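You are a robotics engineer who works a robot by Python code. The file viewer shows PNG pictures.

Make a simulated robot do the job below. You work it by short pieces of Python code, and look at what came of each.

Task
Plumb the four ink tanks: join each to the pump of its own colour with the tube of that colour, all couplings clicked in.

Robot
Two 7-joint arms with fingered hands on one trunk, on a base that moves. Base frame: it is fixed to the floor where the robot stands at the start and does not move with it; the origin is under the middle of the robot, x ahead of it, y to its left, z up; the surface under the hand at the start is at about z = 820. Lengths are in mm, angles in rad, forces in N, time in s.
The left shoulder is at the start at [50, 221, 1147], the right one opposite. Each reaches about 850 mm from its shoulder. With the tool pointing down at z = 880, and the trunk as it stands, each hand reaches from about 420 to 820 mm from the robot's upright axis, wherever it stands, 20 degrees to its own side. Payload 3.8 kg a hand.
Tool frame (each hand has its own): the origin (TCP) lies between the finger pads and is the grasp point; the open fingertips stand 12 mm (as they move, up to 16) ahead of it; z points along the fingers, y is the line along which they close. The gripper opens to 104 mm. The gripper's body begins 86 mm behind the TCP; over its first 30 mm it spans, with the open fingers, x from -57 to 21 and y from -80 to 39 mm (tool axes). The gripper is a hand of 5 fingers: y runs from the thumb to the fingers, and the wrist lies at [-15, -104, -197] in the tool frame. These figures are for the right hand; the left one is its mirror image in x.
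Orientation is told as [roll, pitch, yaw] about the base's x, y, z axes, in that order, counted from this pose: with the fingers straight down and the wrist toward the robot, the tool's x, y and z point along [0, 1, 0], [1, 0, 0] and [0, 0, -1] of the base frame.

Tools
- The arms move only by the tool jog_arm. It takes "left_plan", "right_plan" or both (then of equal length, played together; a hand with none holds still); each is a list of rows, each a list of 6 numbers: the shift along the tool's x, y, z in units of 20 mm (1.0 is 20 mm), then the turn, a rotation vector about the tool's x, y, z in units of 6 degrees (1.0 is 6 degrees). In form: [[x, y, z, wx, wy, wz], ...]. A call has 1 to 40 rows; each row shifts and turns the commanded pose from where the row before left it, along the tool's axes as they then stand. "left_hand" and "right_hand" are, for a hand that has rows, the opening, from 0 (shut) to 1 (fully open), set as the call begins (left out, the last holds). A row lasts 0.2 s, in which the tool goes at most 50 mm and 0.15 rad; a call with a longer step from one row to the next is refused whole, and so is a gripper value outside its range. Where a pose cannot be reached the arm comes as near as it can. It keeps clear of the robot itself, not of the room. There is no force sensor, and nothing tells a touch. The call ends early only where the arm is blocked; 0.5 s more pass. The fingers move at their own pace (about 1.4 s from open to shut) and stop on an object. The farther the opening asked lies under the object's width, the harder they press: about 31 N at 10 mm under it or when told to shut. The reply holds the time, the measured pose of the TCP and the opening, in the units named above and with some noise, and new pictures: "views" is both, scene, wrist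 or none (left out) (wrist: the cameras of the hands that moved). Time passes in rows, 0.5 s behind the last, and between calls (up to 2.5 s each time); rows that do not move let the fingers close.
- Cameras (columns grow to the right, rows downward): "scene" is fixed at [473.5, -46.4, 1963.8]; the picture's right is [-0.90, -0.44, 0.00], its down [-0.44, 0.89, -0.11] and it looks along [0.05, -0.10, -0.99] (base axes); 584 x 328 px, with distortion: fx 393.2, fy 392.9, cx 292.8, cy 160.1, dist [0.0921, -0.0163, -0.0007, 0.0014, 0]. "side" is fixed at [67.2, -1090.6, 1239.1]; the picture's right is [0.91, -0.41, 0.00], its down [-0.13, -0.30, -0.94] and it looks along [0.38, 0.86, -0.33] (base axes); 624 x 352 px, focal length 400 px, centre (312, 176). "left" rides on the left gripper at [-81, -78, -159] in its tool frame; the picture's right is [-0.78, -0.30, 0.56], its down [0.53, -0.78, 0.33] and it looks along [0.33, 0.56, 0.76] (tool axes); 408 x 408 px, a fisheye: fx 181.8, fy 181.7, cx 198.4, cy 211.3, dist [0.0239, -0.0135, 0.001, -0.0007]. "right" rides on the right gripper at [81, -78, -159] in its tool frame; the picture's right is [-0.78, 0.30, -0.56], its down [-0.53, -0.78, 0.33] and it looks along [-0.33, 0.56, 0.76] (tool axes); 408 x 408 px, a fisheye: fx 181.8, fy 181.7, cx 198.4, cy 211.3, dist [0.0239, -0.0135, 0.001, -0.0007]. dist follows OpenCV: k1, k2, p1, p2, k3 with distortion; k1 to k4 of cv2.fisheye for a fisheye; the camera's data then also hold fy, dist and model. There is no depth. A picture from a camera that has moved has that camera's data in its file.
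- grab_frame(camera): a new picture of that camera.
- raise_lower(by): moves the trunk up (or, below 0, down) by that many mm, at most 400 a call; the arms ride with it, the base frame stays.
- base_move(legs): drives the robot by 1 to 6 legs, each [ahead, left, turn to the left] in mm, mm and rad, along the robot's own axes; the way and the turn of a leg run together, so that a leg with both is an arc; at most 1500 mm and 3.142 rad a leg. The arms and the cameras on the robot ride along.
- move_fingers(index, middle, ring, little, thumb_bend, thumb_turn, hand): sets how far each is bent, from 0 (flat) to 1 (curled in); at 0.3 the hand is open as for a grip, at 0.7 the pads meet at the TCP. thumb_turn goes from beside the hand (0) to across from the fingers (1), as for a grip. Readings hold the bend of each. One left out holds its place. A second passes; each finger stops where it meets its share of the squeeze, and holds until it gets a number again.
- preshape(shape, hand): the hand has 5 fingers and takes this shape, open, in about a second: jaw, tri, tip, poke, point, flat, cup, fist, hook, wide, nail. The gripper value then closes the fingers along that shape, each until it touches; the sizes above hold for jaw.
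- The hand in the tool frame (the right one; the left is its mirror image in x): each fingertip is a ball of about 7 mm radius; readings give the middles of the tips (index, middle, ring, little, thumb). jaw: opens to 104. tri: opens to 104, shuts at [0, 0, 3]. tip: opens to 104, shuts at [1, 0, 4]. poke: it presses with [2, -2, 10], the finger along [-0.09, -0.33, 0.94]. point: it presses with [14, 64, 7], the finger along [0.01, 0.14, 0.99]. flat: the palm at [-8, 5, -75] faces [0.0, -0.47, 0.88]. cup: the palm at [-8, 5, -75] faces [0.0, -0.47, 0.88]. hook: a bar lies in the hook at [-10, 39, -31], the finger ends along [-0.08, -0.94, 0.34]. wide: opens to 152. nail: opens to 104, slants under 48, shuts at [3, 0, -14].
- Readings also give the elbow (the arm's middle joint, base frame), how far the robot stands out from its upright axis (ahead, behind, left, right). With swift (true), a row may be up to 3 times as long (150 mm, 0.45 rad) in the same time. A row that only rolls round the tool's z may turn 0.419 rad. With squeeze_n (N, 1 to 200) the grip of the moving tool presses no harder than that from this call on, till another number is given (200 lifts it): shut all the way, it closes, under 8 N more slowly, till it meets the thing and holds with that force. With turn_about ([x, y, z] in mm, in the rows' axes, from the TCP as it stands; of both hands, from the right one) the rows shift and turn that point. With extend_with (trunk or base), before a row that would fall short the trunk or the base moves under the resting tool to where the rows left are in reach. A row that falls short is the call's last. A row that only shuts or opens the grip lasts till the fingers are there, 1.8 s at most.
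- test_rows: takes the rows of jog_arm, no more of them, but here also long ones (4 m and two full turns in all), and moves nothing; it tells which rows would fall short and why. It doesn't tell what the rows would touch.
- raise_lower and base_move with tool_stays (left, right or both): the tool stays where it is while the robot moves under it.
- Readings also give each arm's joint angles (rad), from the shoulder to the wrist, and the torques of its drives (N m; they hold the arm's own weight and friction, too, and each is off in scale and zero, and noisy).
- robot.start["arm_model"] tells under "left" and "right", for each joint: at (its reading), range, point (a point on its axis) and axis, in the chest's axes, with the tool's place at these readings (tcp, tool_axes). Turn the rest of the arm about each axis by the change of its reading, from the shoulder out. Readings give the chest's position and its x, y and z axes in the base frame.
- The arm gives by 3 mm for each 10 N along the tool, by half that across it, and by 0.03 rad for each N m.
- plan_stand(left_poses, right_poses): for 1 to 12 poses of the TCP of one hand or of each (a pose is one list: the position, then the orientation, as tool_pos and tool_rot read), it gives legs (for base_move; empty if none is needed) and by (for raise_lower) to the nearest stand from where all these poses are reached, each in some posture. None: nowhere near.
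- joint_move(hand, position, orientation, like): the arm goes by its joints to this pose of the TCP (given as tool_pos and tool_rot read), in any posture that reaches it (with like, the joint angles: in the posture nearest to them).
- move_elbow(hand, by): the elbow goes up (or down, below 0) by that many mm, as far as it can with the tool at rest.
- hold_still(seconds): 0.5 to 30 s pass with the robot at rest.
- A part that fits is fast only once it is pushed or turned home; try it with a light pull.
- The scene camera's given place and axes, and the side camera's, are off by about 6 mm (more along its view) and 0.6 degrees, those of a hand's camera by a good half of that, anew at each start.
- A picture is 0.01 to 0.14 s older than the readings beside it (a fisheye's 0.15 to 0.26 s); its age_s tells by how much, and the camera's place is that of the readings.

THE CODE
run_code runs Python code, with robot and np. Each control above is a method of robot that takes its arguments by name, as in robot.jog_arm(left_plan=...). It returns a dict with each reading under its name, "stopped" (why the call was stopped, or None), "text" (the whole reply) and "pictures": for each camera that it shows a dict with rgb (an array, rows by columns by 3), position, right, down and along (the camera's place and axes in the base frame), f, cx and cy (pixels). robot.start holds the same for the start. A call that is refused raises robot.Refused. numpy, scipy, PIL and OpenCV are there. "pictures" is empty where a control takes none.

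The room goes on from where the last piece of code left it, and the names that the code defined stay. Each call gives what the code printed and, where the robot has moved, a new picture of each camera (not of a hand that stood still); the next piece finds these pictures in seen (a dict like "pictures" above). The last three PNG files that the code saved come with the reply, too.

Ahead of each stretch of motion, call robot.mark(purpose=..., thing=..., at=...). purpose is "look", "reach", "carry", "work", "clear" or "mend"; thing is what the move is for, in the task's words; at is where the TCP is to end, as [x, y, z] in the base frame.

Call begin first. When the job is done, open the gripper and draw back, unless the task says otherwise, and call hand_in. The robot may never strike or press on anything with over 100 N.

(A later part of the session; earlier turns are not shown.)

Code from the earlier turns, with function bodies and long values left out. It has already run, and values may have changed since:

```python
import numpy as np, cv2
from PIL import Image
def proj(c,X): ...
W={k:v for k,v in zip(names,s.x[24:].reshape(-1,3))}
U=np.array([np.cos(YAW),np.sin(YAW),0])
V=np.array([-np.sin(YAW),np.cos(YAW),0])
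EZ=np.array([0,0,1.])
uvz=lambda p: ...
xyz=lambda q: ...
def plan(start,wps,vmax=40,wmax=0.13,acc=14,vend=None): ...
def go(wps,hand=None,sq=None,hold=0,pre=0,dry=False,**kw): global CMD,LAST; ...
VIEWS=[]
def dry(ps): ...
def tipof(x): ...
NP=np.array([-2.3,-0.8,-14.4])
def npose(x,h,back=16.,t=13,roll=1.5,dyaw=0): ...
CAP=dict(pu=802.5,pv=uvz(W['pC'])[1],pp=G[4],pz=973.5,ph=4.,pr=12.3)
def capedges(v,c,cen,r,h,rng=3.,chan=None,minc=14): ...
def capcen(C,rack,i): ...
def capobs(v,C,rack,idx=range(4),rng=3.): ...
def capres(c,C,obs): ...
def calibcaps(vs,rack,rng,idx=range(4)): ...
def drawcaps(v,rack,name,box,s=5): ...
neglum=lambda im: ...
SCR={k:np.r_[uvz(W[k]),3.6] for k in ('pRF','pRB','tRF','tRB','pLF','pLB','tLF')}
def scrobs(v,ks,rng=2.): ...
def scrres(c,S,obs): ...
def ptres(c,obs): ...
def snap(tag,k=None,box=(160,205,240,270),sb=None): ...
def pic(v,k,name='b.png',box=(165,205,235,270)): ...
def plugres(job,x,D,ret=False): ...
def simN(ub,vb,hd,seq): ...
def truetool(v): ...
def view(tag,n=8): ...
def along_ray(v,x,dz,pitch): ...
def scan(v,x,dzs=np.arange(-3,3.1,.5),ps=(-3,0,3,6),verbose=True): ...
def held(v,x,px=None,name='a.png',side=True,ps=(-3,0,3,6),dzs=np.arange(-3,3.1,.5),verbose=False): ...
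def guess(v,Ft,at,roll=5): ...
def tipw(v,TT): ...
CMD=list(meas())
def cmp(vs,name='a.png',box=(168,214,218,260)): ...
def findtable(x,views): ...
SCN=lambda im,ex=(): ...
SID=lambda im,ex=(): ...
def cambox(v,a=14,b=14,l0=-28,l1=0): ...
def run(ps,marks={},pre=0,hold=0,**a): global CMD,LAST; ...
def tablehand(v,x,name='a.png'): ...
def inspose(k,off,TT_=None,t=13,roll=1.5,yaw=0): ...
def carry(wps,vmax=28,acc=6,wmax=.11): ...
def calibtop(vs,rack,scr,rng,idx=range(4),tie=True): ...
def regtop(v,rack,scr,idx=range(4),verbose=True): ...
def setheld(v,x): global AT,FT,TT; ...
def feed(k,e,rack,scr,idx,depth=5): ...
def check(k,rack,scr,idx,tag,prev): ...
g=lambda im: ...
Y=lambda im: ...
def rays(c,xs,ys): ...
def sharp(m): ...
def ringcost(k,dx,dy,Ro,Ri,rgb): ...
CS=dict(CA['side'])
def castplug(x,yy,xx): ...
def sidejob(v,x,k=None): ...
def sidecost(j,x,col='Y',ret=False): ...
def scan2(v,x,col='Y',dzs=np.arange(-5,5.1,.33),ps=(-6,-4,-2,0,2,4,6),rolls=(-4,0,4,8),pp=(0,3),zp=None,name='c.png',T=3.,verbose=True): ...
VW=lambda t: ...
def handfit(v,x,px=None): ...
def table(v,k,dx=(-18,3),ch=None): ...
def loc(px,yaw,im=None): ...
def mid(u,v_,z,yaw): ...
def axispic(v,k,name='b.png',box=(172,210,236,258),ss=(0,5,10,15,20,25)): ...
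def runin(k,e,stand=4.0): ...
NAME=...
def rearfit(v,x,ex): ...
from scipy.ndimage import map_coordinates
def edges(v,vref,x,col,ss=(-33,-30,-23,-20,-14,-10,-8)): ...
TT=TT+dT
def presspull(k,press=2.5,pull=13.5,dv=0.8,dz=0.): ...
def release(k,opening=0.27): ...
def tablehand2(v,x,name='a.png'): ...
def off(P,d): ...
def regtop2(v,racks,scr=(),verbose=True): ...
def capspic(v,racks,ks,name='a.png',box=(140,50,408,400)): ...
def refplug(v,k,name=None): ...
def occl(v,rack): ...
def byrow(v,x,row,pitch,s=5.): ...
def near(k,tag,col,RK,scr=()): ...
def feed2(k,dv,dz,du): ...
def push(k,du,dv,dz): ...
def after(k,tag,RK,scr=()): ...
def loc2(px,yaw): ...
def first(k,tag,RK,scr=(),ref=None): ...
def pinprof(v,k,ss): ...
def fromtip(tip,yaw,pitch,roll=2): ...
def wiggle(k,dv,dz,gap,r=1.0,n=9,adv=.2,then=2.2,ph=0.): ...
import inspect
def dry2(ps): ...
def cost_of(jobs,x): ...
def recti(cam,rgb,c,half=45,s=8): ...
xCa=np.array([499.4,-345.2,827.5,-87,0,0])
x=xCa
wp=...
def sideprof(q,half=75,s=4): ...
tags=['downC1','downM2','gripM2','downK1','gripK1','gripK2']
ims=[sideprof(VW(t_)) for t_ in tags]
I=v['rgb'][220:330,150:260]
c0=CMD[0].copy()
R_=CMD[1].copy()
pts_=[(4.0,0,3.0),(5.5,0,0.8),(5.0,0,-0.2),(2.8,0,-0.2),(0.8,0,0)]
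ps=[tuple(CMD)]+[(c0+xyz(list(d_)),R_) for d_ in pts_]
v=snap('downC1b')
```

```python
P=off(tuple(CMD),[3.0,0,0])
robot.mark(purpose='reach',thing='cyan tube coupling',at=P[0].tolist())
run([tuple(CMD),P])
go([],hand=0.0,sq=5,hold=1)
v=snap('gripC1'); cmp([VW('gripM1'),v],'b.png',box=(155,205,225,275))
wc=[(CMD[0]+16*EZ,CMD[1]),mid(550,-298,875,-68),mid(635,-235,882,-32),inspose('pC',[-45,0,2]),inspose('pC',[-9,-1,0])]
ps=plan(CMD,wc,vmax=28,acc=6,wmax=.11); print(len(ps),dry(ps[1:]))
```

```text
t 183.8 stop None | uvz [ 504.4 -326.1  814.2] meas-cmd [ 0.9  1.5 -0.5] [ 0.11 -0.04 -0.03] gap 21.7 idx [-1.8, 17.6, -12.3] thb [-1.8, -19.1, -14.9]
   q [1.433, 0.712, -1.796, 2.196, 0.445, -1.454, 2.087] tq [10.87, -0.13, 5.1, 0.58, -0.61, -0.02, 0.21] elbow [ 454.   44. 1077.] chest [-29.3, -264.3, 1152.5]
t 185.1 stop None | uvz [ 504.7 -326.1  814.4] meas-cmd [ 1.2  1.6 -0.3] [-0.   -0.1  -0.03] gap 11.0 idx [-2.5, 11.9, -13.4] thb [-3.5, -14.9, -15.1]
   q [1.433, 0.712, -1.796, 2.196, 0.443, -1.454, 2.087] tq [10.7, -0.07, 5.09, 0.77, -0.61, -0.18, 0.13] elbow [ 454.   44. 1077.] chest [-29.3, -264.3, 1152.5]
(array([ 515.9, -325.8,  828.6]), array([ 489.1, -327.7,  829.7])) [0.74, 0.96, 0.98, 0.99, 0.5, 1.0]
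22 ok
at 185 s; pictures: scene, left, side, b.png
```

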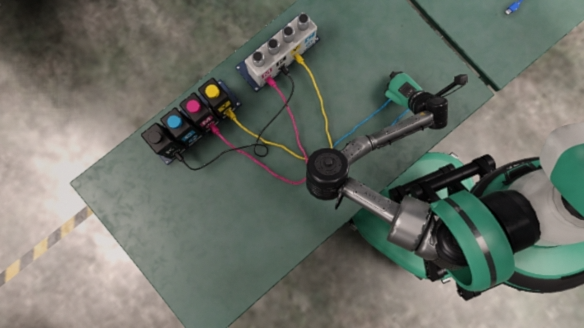

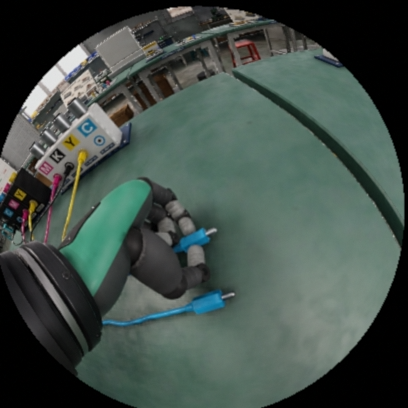

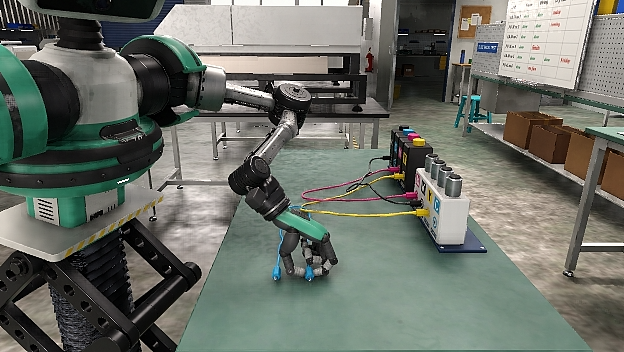

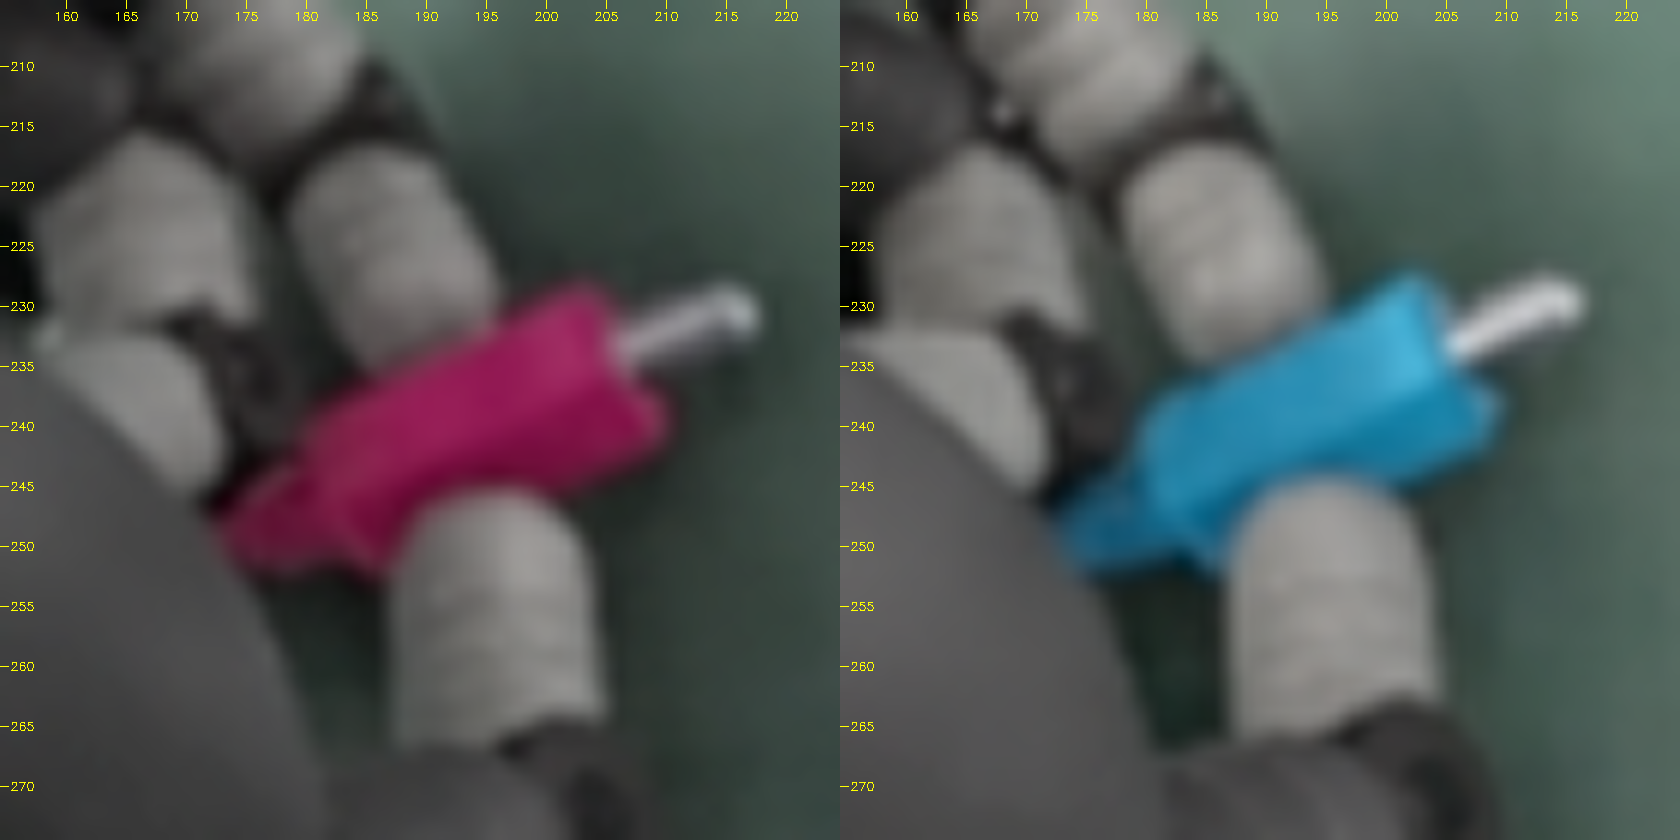

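```python
robot.mark(purpose='carry',thing=NAME['pC'],at=ps[-1][0].tolist())
run(ps,hold=3,left_hand=0.0,squeeze_n=10)
RK=[('p',(0,1,2))]
v,x=first('pC','nearpC',RK,ref='pY')
```

```text
t 190.1 stop None | uvz [ 735.  -192.4  855.7] meas-cmd [ 0.4  0.5 -2.3] [ 0.05 -0.29 -0.01] gap 7.6 idx [-2.8, 10.5, -12.6] thb [-3.0, -13.7, -15.2]
   q [1.478, 0.414, -1.485, 1.1, 0.829, -1.913, 2.562] tq [16.41, 0.79, 4.51, -0.23, -0.62, -0.42, 0.31] elbow [ 469.  -48. 1083.] chest [-29.3, -264.3, 1152.2]
(array([ 734.6, -182.6,  869. ]), array([ 734.2, -206.8,  870.9])) [0.74, 1.0, 1.0, 1.0, 0.5, 1.0]
nearpC caps 70 0.21 dv [-0.7   0.43  0.62] [ 0.04 -0.01 -0.  ] true-cmd [-0.43  0.7  -1.49]
ref pY [-4.19 -2.17 -0.  ] [ -0.   -0.  -18.6]
[ 750.8 -194.6  868.1    3.7    1.    -0.9] tip-socket at this z [-9.9  -0.38 -0.27] nominal [-9.47 -0.35 -1.39]
socket px [434.27 222.03]
    [412 413 414 415 416 417 418 419 420 421 422 423 424 425 426 427 428 429 430 431 432 433 434 435 436]
217 [ 57  95   8  24  30  35  37  34  34  32  27  70  52  89  85  87  83 108 105 103 119  62  43  78 132]
218 [ 66  94  30  15  24  29  32  30  31  29  59  68  37  28  89  81  91  80  95  95 113  65 114  44 134]
219 [ 63  65  76  42  39  27  29  32  50  53  53  49 205   3  74  82  88  86  92 101 112  68 120  75 102]
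220 [ 70 107  91  32  50  55  54  53  52  58  57  46 163 130   5  60  58  67  82 100  92  73  87 105  76]
221 [ 73  67  88  31  47  51  54  57  57  59  58  60  19   6 255 255 255 206  67  99  93  83  15  92  68]
222 [121  49  99  35  45  60  65  71  64  65  60  64  41   5  75  47  58  61  41  97  91  81   2  90  75]
223 [ 78  40  98  56  42  53  56  61  58  60  58  63  46  14  34  30  26  16  62 107 105 118  39 104  76]
224 [ 77  41  74  55  44  57  56  67  67  64  66  61  48  44  31  23  48  58 113 105 105  46  88 100  70]
225 [ 48  65  64 132  37  55  60  64  61  59  62  66  19  77 107   6  52  97  99 104 107  68 109 125  91]
226 [ 65  77  73  74  15  54  58  65  62  63  45  42  40  28  63  75  12  93 105 113 110  84  80  48 114]
socket px [434.27 222.03]
    [412 413 414 415 416 417 418 419 420 421 422 423 424 425 426 427 428 429 430 431 432 433 434 435 436]
217 [ 76  69  62  56  49  50  26  54  62 175   0 161  89 148 143 136 129 148 146 146 161  83  58 113 165]
218 [ 76  66  59  57  48  36  33  17  47 107 140 155  87  72 153 141 144 139 140 145 162  84 154  55 171]
219 [ 78  74  66  62  62  48  41  30  13   0 155 152  66  41 135 140 134 138 135 142 164  85 172 106 135]
220 [ 79  72  64  61  59  51  45  50  31   4  77 169  50  90  61 154 139 139 138 144 143  55 133 136 106]
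221 [ 80  76  65  63  59  57  48  48  36  13  24 109 117  20  94 106 142 137 136 142 145 119  32 138  99]
222 [ 83  78  69  64  59  54  48  46  58  23  19   5 168  67 115  27 156 136 134 140 133 119   5 141  99]
223 [ 83  78  71  64  59  51  47  52  55  41  18  38  73 109  44  72  78 141 130 133 153 119  68 157 101]
224 [ 83  80  75  65  58  54  50  49  48  44  32  10  15 155  76  33  54  96 135 136 148  68 137 145  91]
225 [ 83  78  74  66  58  53  49  47  50  37  40  20  33  65 155   9  76 125 127 129 146  84 156 160 124]
226 [ 87  83  79  72  66  58  55  51  51  37  40  27  15  39  86 104  25 122 136 140 145 103  99  63 122]
at 190 s; pictures: scene, left, side, a.png, b.png, c.png
```

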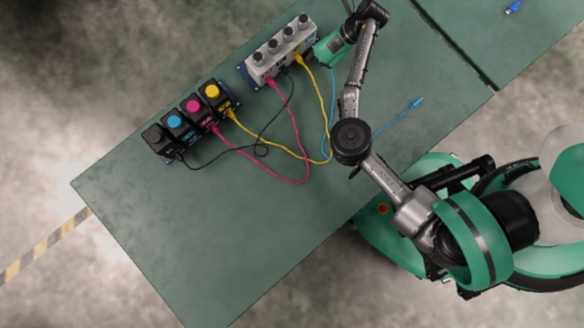

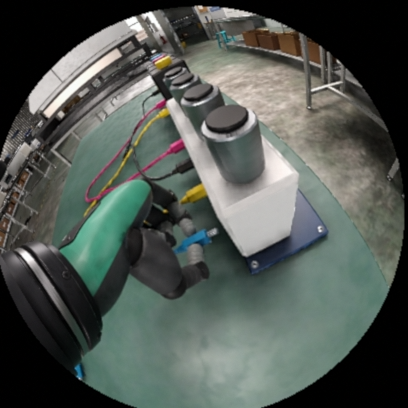

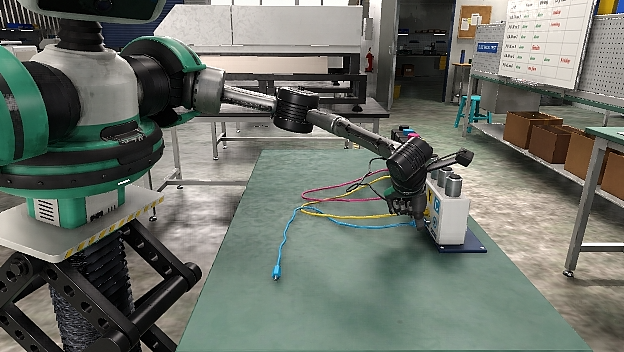

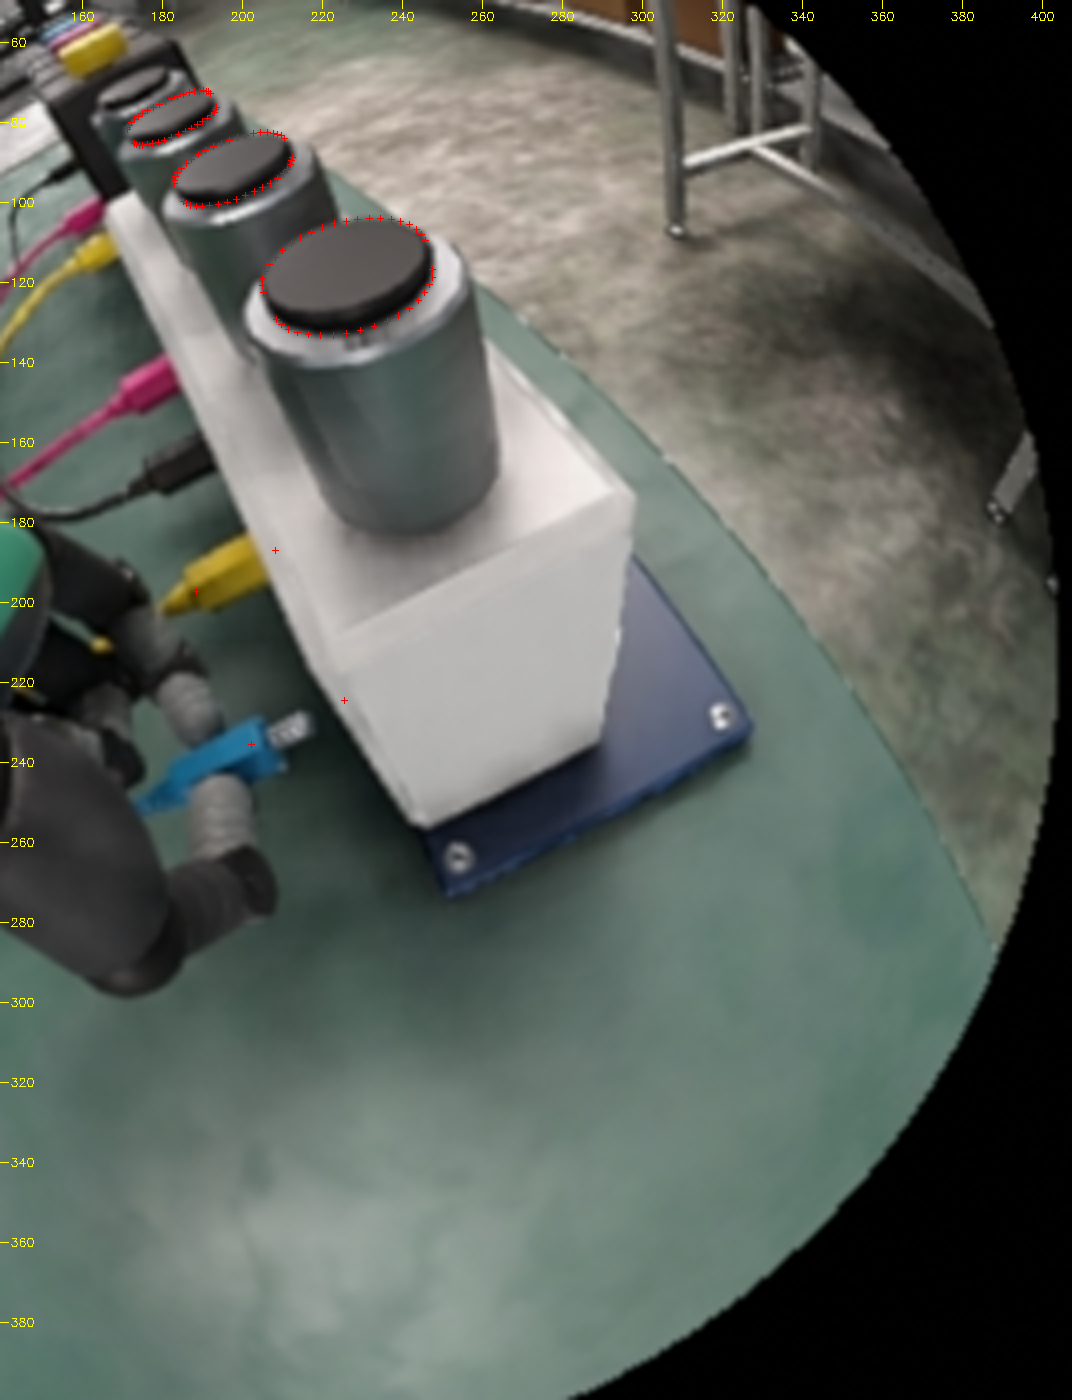

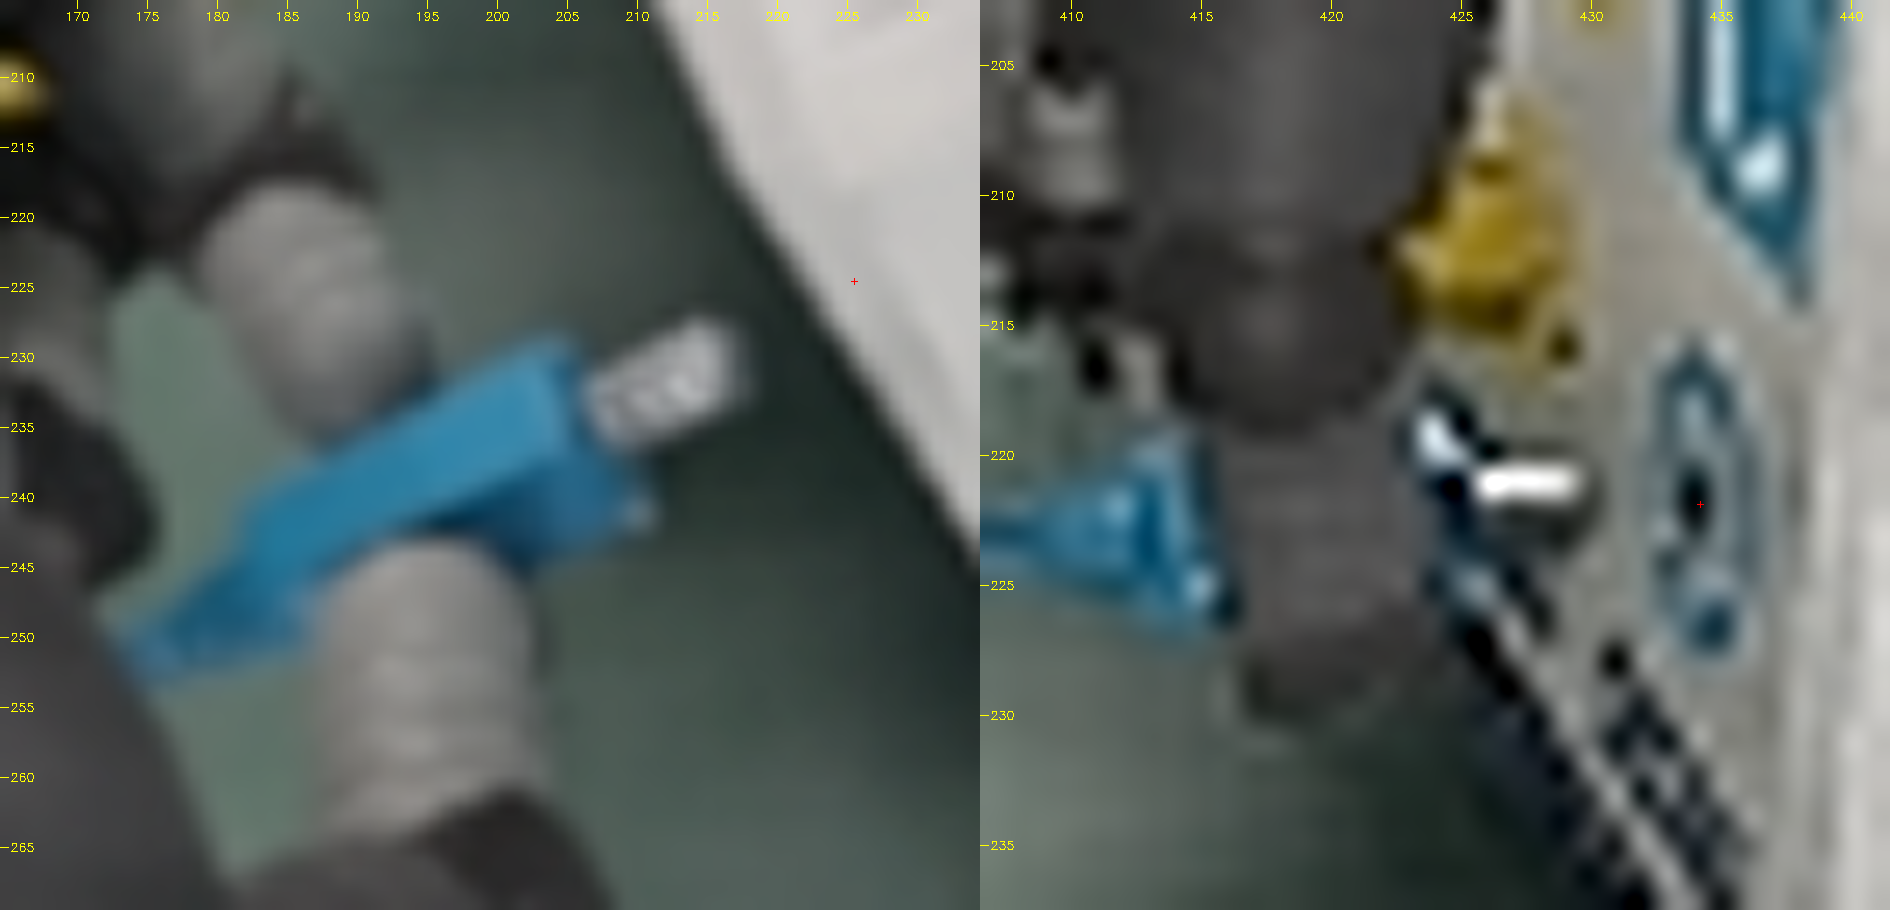

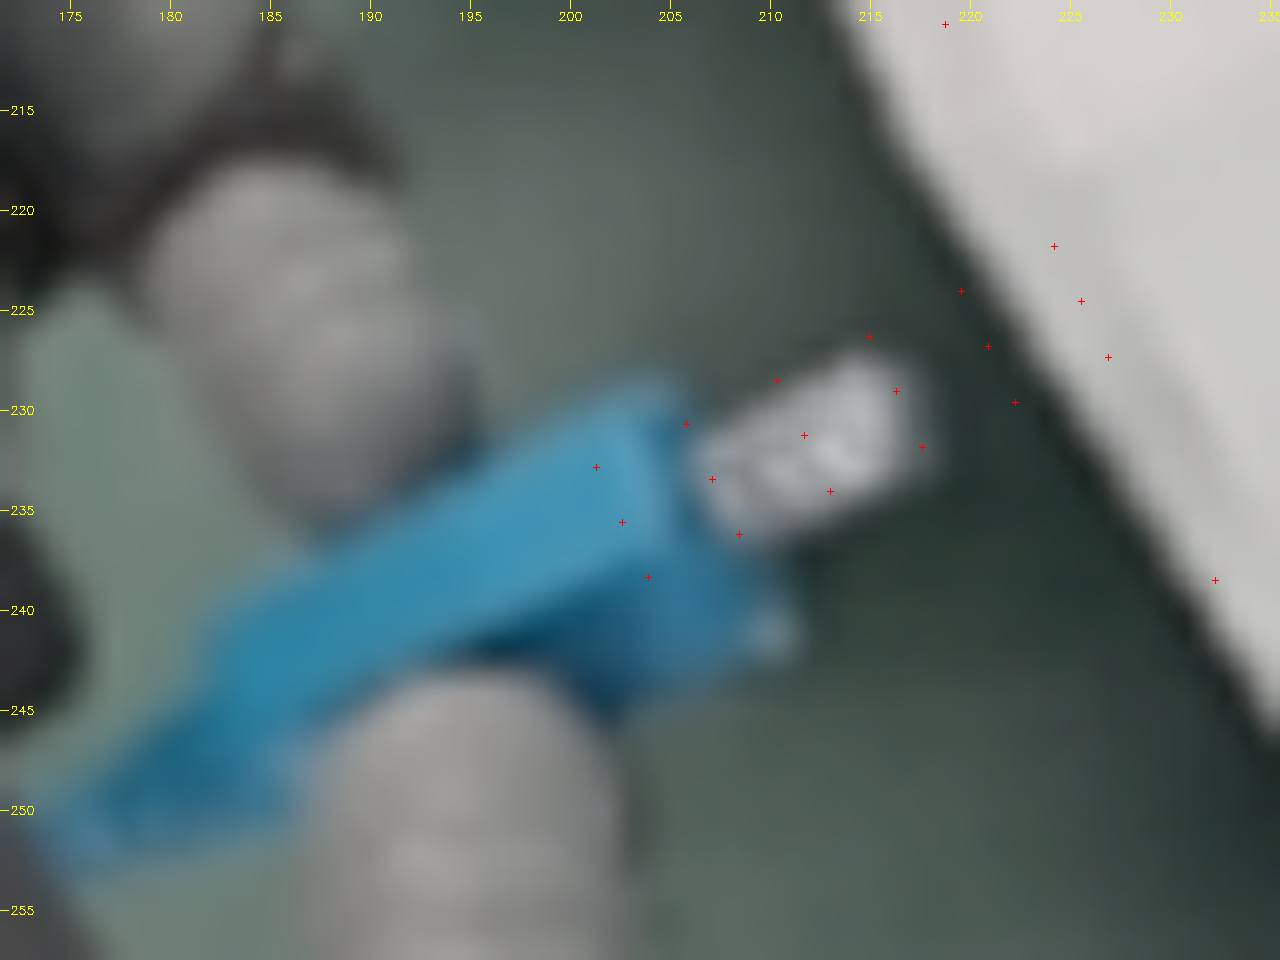

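```python
print(list(SCR))
pinprof(v,'pC',[-17,-15,-13,-11.5])
import copy
v2=dict(v); regtop2(v2,RK,['pRF','pRB']); refplug(v2,'pY'); pinprof(v2,'pC',[-17,-15,-13,-11.5])
x2=handfit(v2,x); print(x2.round(1),(tipof(x2)-uvz(W['pC'])).round(2))
table(v,'pC',dx=(-30,-17),ch=2)
print([proj(CS,W['pC']+s_*U).round(2) for s_ in (0,-10,-20,-45,-52,-55)])
```

```text
['pRF', 'pRB', 'tRF', 'tRB', 'pLF', 'pLB', 'tLF']
[[-17.     2.08  -3.7   -0.81   3.06  -4.45  -0.69]
 [-15.     2.15  -3.75  -0.8    2.58  -4.42  -0.92]
 [-13.     2.1   -3.62  -0.76   2.81  -4.77  -0.98]
 [-11.5    2.3   -3.51  -0.61   2.99  -4.48  -0.75]]
nearpC caps 67 0.21 dv [-0.88 -0.93  1.49] [-0.05 -0.01  0.01] true-cmd [-0.62 -0.93 -0.76]
ref pY [-4.25 -2.33  0.  ] [-0.   0.  -7.6]
[[-17.     1.51  -4.67  -1.58   2.05  -4.92  -1.43]
 [-15.     1.55  -4.69  -1.57   1.82  -4.69  -1.43]
 [-13.     1.49  -4.71  -1.61   2.31  -3.9   -0.8 ]
 [-11.5    1.54  -4.49  -1.47   2.13  -4.56  -1.22]]
[ 750.5 -195.7  868.1    3.9    1.    -0.4] [-10.26  -1.42  -0.27]
socket px [434.27 222.03]
    [404 405 406 407 408 409 410 411 412 413 414 415 416]
217 [ 84  82  81  78  62  71  53   0  53  92   6  23  29]
218 [ 82  80  79  78  64  70  61  50  64  93  30  16  23]
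219 [ 88  86  82  82  68  67  55  68  66  73  83  46  38]
220 [ 84  80  79  73  71  72  57  71  84 128 109  40  51]
221 [ 81  76  76  73  67  82  82  91 102 102 118  45  49]
222 [110 104  93  88 102  97 115 125 162  93 136  53  49]
223 [ 53  61  73  71  76  99 123 116 124  84 139  79  49]
224 [127 122 112 108 104  93 107 114 119  83 116  82  54]
225 [102 103 119  84  87  82  78  73  77 103 105 162  48]
226 [ 89  86  80  77  76  74  80  75  79 101 104  98  24]
[array([434.27, 222.03]), array([429.6 , 222.01]), array([424.93, 221.99]), array([413.26, 221.95]), array([409.99, 221.94]), array([408.59, 221.93])]
at 190 s; pictures: none, as the robot has not moved
```

```python
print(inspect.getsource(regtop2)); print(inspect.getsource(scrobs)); print(SCR); print(CAP)
def bodyprof(v,k,ss,col,lo=4.5,hi=11.5):
    e=np.cross(U,W[k]-v['cam']['position']); e/=np.linalg.norm(e); e*=np.sign(e@V); I=v['rgb'].astype(float); qs=np.arange(-13,13.01,.1); out=[]
    ch={'Y':I[...,0]*.6+I[...,1]*.4-I[...,2],'M':I[...,0]-I[...,1],'C':I[...,2]-I[...,0],'K':-I[...,1]}[col]
    for s in ss:
        P=proj(v['cam'],W[k]+s*U+qs[:,None]*e)[:,::-1].T; L=map_coordinates(ch,P,order=3); g=np.gradient(L,.1); o=[]
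        for sg,a_,b_ in ((-1,lo,hi),(1,-hi,-lo)):
            gg=np.maximum(sg*g,0)*((qs>a_)&(qs<b_)); i=gg.argmax(); wv=np.maximum(gg-.4*gg[i],0)*(np.abs(qs-qs[i])<2.5); o.append((wv*qs).sum()/max(wv.sum(),1e-9))
        out.append([s,o[0],o[1],(o[0]+o[1])/2])
    print(k,'e',uvz(e).round(2) if False else np.round([e@V,e@EZ],2),np.round(out,2).tolist())
for q in (v,v2):
    for k_,col in (('pY','Y'),('pK','K'),('pM','M')): bodyprof(q,k_,[-11,-15,-19,-22],col)
    bodyprof(q,'pY',[-29,-31],'Y',lo=1,hi=8)
    print([(n_,proj(q['cam'],SCR[n_] if np.ndim(SCR[n_])==1 and abs(SCR[n_][2]-826)<10 and False else xyz(SCR[n_])).round(2)) for n_ in ('pRF','pRB')], q.get('scr'))
```

```text
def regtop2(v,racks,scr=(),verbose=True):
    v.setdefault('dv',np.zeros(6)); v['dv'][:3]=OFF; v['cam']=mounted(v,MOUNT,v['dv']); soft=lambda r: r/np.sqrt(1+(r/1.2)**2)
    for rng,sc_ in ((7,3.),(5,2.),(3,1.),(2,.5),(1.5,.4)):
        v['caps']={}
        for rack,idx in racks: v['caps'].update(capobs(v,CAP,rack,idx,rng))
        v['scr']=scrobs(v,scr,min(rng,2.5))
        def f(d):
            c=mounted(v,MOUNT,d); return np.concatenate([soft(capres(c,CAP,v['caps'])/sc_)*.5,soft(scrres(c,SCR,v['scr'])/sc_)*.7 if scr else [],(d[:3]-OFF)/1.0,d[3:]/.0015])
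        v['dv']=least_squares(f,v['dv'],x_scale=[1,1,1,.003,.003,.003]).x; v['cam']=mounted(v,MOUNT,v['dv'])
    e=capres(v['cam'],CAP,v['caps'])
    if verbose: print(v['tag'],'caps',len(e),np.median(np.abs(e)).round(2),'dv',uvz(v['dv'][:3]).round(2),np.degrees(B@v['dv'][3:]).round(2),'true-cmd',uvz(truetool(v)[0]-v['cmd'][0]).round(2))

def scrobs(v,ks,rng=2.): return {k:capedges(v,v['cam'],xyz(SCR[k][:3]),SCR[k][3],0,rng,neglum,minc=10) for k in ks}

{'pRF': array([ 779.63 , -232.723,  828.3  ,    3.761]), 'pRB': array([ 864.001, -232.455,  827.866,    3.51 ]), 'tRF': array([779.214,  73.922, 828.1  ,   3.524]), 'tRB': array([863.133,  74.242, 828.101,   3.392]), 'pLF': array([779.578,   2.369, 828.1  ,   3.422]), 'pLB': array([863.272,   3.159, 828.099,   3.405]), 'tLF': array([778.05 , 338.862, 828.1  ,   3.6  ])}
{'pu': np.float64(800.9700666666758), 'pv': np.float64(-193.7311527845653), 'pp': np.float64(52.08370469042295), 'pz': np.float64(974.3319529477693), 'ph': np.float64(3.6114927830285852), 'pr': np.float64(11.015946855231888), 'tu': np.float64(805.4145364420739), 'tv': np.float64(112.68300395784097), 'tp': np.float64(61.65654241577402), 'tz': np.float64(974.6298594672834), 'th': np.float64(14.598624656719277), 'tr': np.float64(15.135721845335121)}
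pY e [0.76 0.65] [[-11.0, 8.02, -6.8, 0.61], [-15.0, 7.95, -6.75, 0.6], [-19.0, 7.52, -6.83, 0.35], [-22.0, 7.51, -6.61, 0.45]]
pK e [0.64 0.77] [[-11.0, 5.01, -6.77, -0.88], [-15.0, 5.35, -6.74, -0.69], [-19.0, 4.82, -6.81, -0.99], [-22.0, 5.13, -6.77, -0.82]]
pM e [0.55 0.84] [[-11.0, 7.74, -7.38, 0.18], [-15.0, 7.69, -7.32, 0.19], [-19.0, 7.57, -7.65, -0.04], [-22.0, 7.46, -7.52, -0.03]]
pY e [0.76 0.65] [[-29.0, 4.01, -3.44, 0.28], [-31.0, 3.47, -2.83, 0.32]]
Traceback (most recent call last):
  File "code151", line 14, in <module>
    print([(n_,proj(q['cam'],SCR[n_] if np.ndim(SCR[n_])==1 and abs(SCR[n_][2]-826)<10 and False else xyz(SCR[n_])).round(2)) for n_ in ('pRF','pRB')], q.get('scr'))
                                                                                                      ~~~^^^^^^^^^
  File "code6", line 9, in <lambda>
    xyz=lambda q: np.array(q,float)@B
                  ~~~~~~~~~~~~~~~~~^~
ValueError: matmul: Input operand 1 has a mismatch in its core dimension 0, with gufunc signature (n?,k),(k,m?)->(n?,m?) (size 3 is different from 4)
at 190 s; pictures: none, as the robot has not moved
```

```python
q=v2
for k_,col in (('pY','Y'),('pK','K'),('pM','M')): bodyprof(q,k_,[-11,-15,-19,-22],col)
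bodyprof(q,'pY',[-29,-31],'Y',lo=1,hi=8)
print(np.round(scrres(v2['cam'],SCR,v2['scr']),2))
print(np.round(scrres(v['cam'],SCR,v2['scr']),2))
for tag,k_,cols in (('pullpK','pK',(('pM','M'),('pY','Y'))),('near3pK','pK',(('pM','M'),('pY','Y'))),('fed2pK','pK',(('pM','M'),('pY','Y'))),('pullpM','pM',(('pM','M'),))):
    q=VW(tag); print(tag)
    for kk,col in cols: bodyprof(q,kk,[-15,-19,-22],col)
pts_=[proj(v['cam'],xyz(SCR[n_][:3])) for n_ in ('pRF','pRB')]+[proj(v2['cam'],xyz(SCR[n_][:3])) for n_ in ('pRF','pRB')]
print(np.round(pts_,2))
ims=[]
for P_ in pts_[:2]:
    x0,y0=np.round(P_).astype(int); I=cv2.resize(v['rgb'][y0-10:y0+11,x0-10:x0+11],None,fx=30,fy=30,interpolation=cv2.INTER_CUBIC)
    for cam_,colr in ((v['cam'],(255,0,0)),(v2['cam'],(0,255,0))):
        n_=('pRF','pRB')[len(ims)]
        for th in np.arange(0,6.28,.3):
            pp=proj(cam_,xyz(SCR[n_][:3]+[3.5*np.cos(th),3.5*np.sin(th),0])); cv2.circle(I,(int((pp[0]-x0+10.5)*30),int((pp[1]-y0+10.5)*30)),2,colr,-1)
    ims.append(I)
Image.fromarray(np.hstack(ims)).save('a.png')
```

```text
pY e [0.76 0.65] [[-11.0, 7.31, -7.67, -0.18], [-15.0, 7.23, -7.59, -0.18], [-19.0, 6.8, -7.7, -0.45], [-22.0, 6.8, -7.47, -0.34]]
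pK e [0.64 0.77] [[-11.0, 7.57, -7.42, 0.08], [-15.0, 5.66, -7.4, -0.87], [-19.0, 5.86, -7.47, -0.81], [-22.0, 7.32, -7.42, -0.05]]
pM e [0.55 0.84] [[-11.0, 7.32, -7.87, -0.28], [-15.0, 7.27, -7.78, -0.25], [-19.0, 7.16, -8.22, -0.53], [-22.0, 7.09, -8.06, -0.49]]
pY e [0.76 0.65] [[-29.0, 3.37, -4.47, -0.55], [-31.0, 2.84, -3.27, -0.21]]
[ 0.28  0.18  0.08 -0.05 -0.18 -0.33 -0.49 -0.57 -0.55 -0.47 -0.4  -0.37 -0.36 -0.03 -0.02 -0.    0.05  0.08  0.12  0.14  0.15  0.17  0.18  0.18 -1.03 -0.95 -0.56 -0.27 -0.14 -0.09 -0.06 -0.04 -0.04 -0.04 -0.05 -0.06
  0.31  0.4   0.43  0.4   0.29  0.11 -0.07 -0.19 -0.23 -0.21 -0.16 -0.1  -0.04  0.04  0.15  0.26 -1.03 -1.08 -1.07]
[-0.65 -0.88 -1.09 -1.3  -1.48 -1.64 -1.79 -1.83 -1.73 -1.56 -1.36 -1.18 -1.    1.08  1.2   1.29  1.4   1.44  1.47  1.44  1.38  1.3   1.18  1.03 -0.9  -1.   -0.79 -0.68 -0.72 -0.83 -0.94 -1.06 -1.16 -1.23 -1.29 -1.31
 -0.5  -0.25 -0.05  0.1   0.18  0.18  0.19  0.25  0.39  0.57  0.77  0.96  1.13  1.28  1.43  1.54 -0.36 -0.59 -0.75]
pullpK
pM e [0.76 0.65] [[-15.0, 9.62, -9.96, -0.17], [-19.0, 5.32, -9.46, -2.07], [-22.0, 11.21, -5.49, 2.86]]
pY e [0.98 0.18] [[-15.0, 9.04, -8.55, 0.25], [-19.0, 6.21, -8.44, -1.11], [-22.0, 6.01, -8.52, -1.26]]
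near3pK
pM e [0.75 0.66] [[-15.0, 7.07, -7.4, -0.16], [-19.0, 7.08, -7.66, -0.29], [-22.0, 6.7, -7.99, -0.65]]
pY e [0.98 0.19] [[-15.0, 7.76, -7.76, 0.0], [-19.0, 7.24, -7.91, -0.34], [-22.0, 7.29, -8.05, -0.38]]
fed2pK
pM e [0.76 0.65] [[-15.0, 6.78, -7.6, -0.41], [-19.0, 6.6, -8.12, -0.76], [-22.0, 6.57, -8.19, -0.81]]
pY e [0.98 0.19] [[-15.0, 6.84, -8.52, -0.84], [-19.0, 6.39, -8.73, -1.17], [-22.0, 5.97, -8.78, -1.41]]
pullpM
pM e [0.89 0.45] [[-15.0, 4.73, -4.53, 0.1], [-19.0, 6.15, -5.31, 0.42], [-22.0, 6.07, -5.25, 0.41]]
[[254.92 265.21]
 [320.83 229.53]
 [254.53 263.93]
 [320.05 228.53]]
at 190 s; pictures: a.png
```

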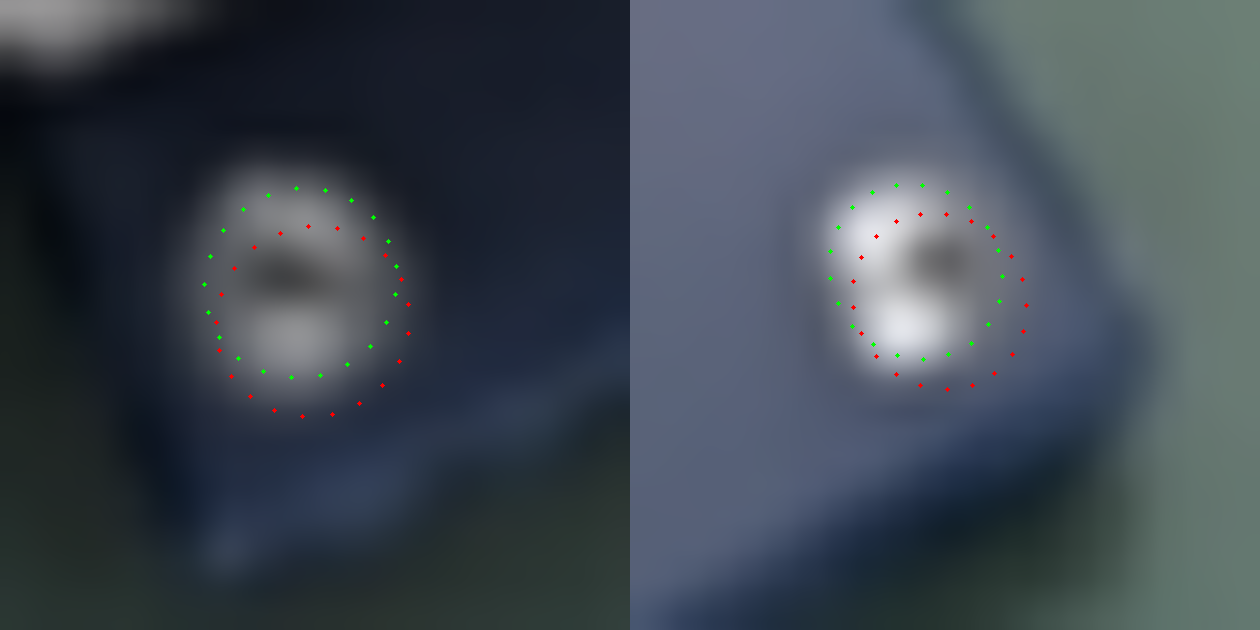

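```python
k='pC'; SC_=['pRF','pRB']; v=v2; VIEWS[-1].update(v2)
xh=fromtip(uvz(W[k])+[-10.3,-2.0,0.85],3.2,2.1); setheld(v,xh); w=v; xw=xh.copy(); e=uvz(W[k])-tipw(v,TT); print(e)
runin(k,e,3.5); v=near(k,'near2pC','C',RK,SC_); pinprof(v,k,[-10,-8.5,-7,-5.5])
```

```text
TT [-28.59  -1.4   -5.8 ] AT [-0.979  0.057  0.194]
[10.3   2.   -0.85]
t 191.2 stop None | uvz [ 741.4 -192.   856.5] meas-cmd [ 0.1 -1.1 -0.6] [ 0.1  -0.24 -0.12] gap 7.6 idx [-2.8, 10.5, -12.6] thb [-3.0, -13.7, -15.2]
   q [1.482, 0.4, -1.485, 1.059, 0.822, -1.895, 2.539] tq [17.07, 0.91, 4.34, -0.43, -0.59, -0.53, 0.28] elbow [ 469.  -52. 1083.] chest [-29.3, -264.2, 1152.2]
(array([ 740.7, -181.9,  869.4]), array([ 740.3, -206.1,  871.3])) [0.74, 1.0, 1.0, 1.0, 0.5, 1.0]
near2pC caps 64 0.19 dv [-0.22 -0.11  0.24] [-0.04 -0.    0.  ] true-cmd [-0.7  -1.34 -0.73]
tip-socket [-3.57 -0.45  0.01]
rows: tip 222.11 pin 222.23 rear 222.97 cone 223.12
edge shifts [ 0.05 -0.33 -0.    0.03 -0.   -0.01 -0.03] [-0.01 -0.02] [ 0.11  0.06  0.08 -0.06 -0.05]
socket px [434.27 222.03]
    [415 416 417 418 419 420 421 422 423 424 425 426 427 428 429 430 431 432 433 434 435 436]
217 [ 80  74  15  25  29  31  33  30  28  23  17  55  86  80  82  82  80  96  59  45  63 103]
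218 [ 71  93  49  19  23  23  25  24  20  21  34  32  95  80  73  80  80  88  60  90  41 104]
219 [ 49  82  51  37  31  26  21  21  33  34  34  27 103  87  71  71  75  86  62  92  64  95]
220 [ 54 101  98  34  41  40  45  38  36  36  33  30  84  79  63  49  54  60  16  71  78 113]
221 [ 88  64  85  34  36  38  36  36  36  36  38  36  24   9 206 206 255 170  49  19  71  92]
222 [ 74  38  79  48  33  40  45  47  39  40  36  35  38  12  74  47  44  46  60   6  70  70]
223 [ 66  35  79  58  28  36  32  33  32  35  31  41  33  14  34  28  22  19  76  36  89  71]
224 [ 72  65  66  54  23  40  48  64  57  45  37  31  45 116  83  73  88  89  44  74  85  68]
225 [ 53  87  64  67 105  25  35  36  36  38  35  27  49 109  65  86  85  80  59  88 102  74]
226 [ 49  74  66  67  74  30  30  35  36  36  38  53  42  61  71  91  97  92  68  66  51  53]
[[-10.     1.97  -3.79  -0.91   1.72  -4.23  -1.26]
 [ -8.5    2.02  -3.91  -0.95   1.81  -4.41  -1.3 ]
 [ -7.     2.12  -3.69  -0.78   2.01  -5.1   -1.54]
 [ -5.5    3.35  -4.04  -0.35   1.54  -4.58  -1.52]]
at 191 s; pictures: scene, left, side, b.png, a.png
```

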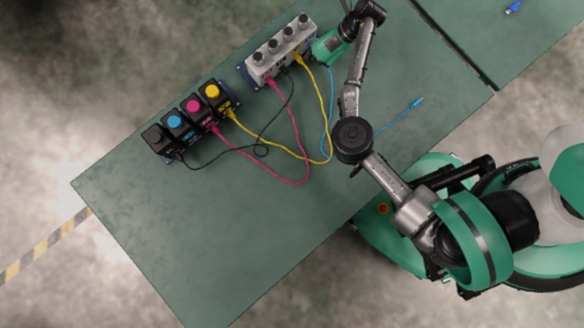

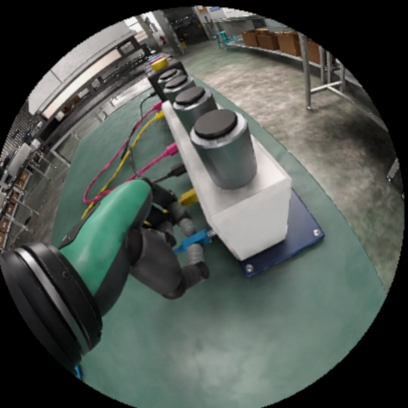

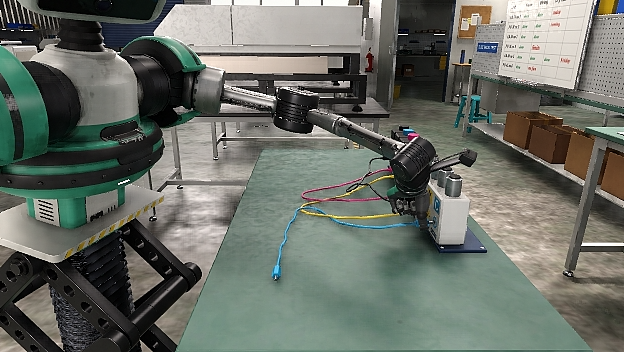

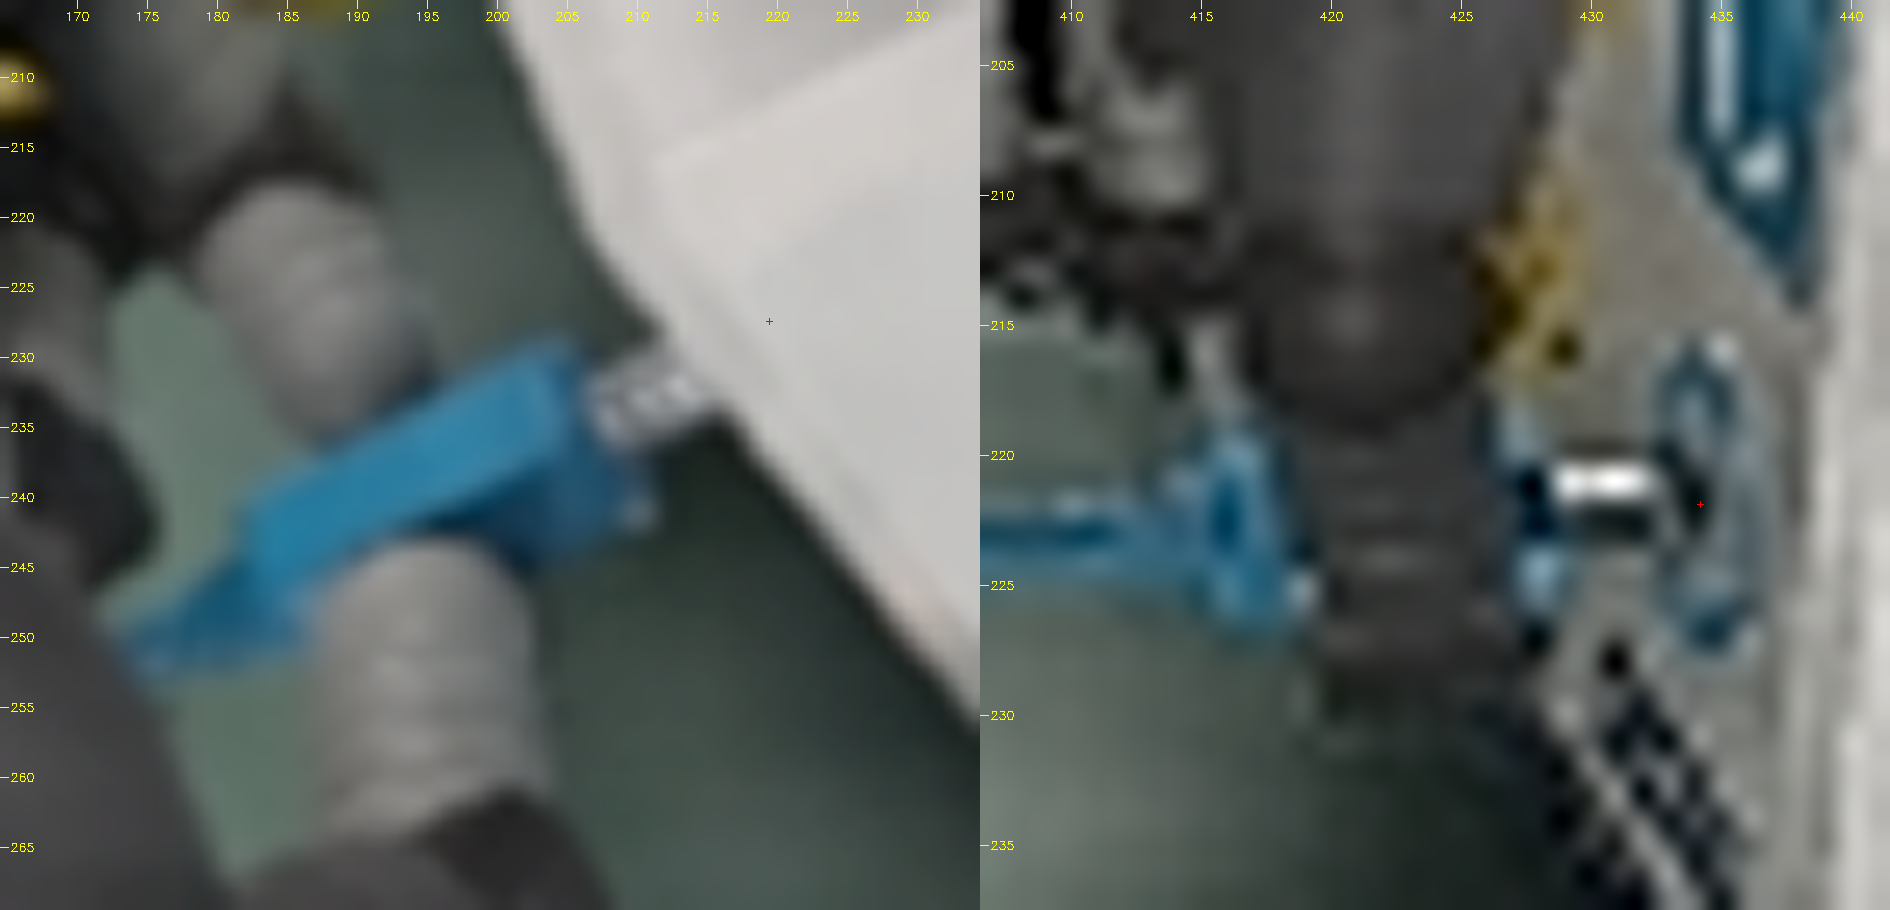

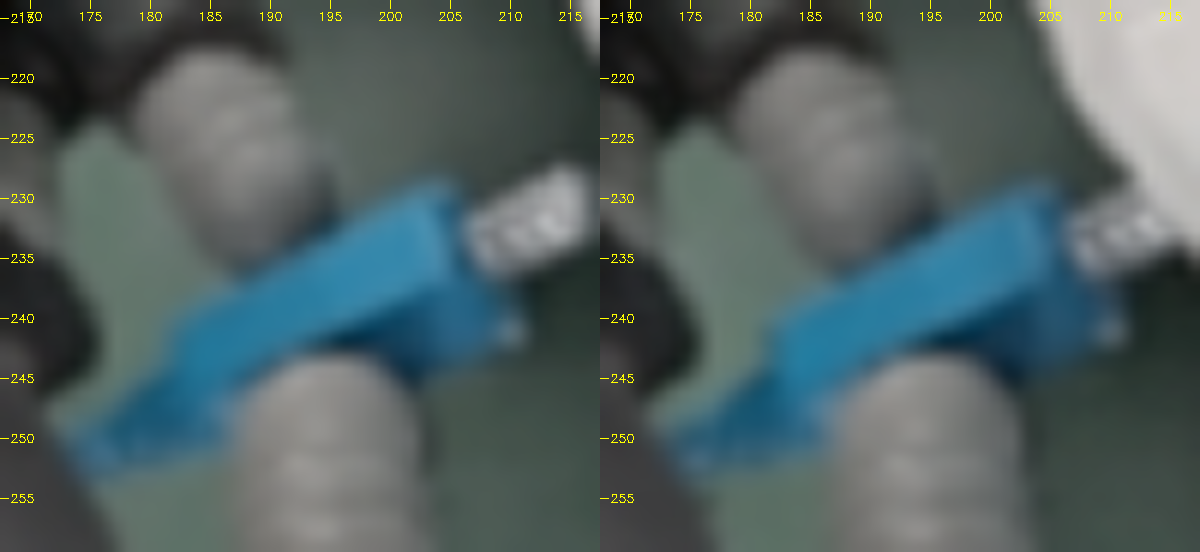

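```python
wiggle(k,0.7,-0.1,3.0,n=8,then=2.6); v=near(k,'fedpC','C',RK,SC_)
```

```text
t 194.1 stop None | uvz [ 747.5 -189.8  855. ] meas-cmd [-1.   0.3 -2. ] [-0.01 -0.24 -0.  ] gap 7.8 idx [-4.9, 9.9, -12.8] thb [-1.1, -14.8, -15.4]
   q [1.482, 0.386, -1.485, 1.019, 0.815, -1.878, 2.52] tq [18.91, -0.02, 4.56, -1.18, -0.98, -0.04, 0.22] elbow [ 473.  -55. 1086.] chest [-29.6, -264.0, 1152.2]
(array([ 749.4, -180.3,  869.3]), array([ 745.1, -205. ,  870.3])) [0.74, 1.0, 1.0, 1.0, 0.5, 1.0]
fedpC caps 59 0.22 dv [-0.78 -0.33  0.24] [-0.04 -0.04  0.02] true-cmd [-1.69 -0.13 -1.36]
tip-socket [ 2.62  1.51 -0.67]
rows: tip 222.01 pin 222.14 rear 222.91 cone 223.06
edge shifts [-0.11  0.08 -0.38 -0.29 -0.3  -0.34 -0.37] [0.02 0.22] [-0.28 -0.37 -0.43 -0.51 -0.68]
socket px [434.27 222.03]
    [415 416 417 418 419 420 421 422 423 424 425 426 427 428 429 430 431 432 433 434 435 436]
217 [ 49  57   3  58  47  16  25  28  34  33  31  28  21  14  85  80  72  81  55  48  56  76]
218 [ 48  50  45  25  85  20  17  20  24  27  23  20  20  30  67  87  70  75  54  73  47  79]
219 [ 52  51  47  30  58  44  39  22  17  17  19  27  43  25  35  76  72  69  52  64  52  76]
220 [ 49  50  38 144  46  43  33  39  41  42  40  37  32  26  20   9  69  40  23  31  54 104]
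221 [ 47  48  59  70  77  55  27  34  33  33  33  33  34  32  24  23 164 167 173 173  38  90]
222 [ 68  71  76  63  84  71  27  35  41  52  43  36  35  30  27  23  39  39  40  34  60  59]
223 [ 79  88  54  36  67  78  23  31  32  35  35  31  30  30  24  31  28  26  19   7  68  57]
224 [ 77  88  95  78  61  85  24  32  40  41  49  53  41  33  23   7  40 116  41  67  71  53]
225 [ 74  74  73  69  73  68  38  26  37  43  42  41  37  32  33   5  90 104  55  75  90  64]
226 [ 60  45  42  53  81  73  47  41  28  37  42  41  36  41  42  47 120 100  65  59  52  49]
at 194 s; pictures: scene, left, side, b.png, a.png
```

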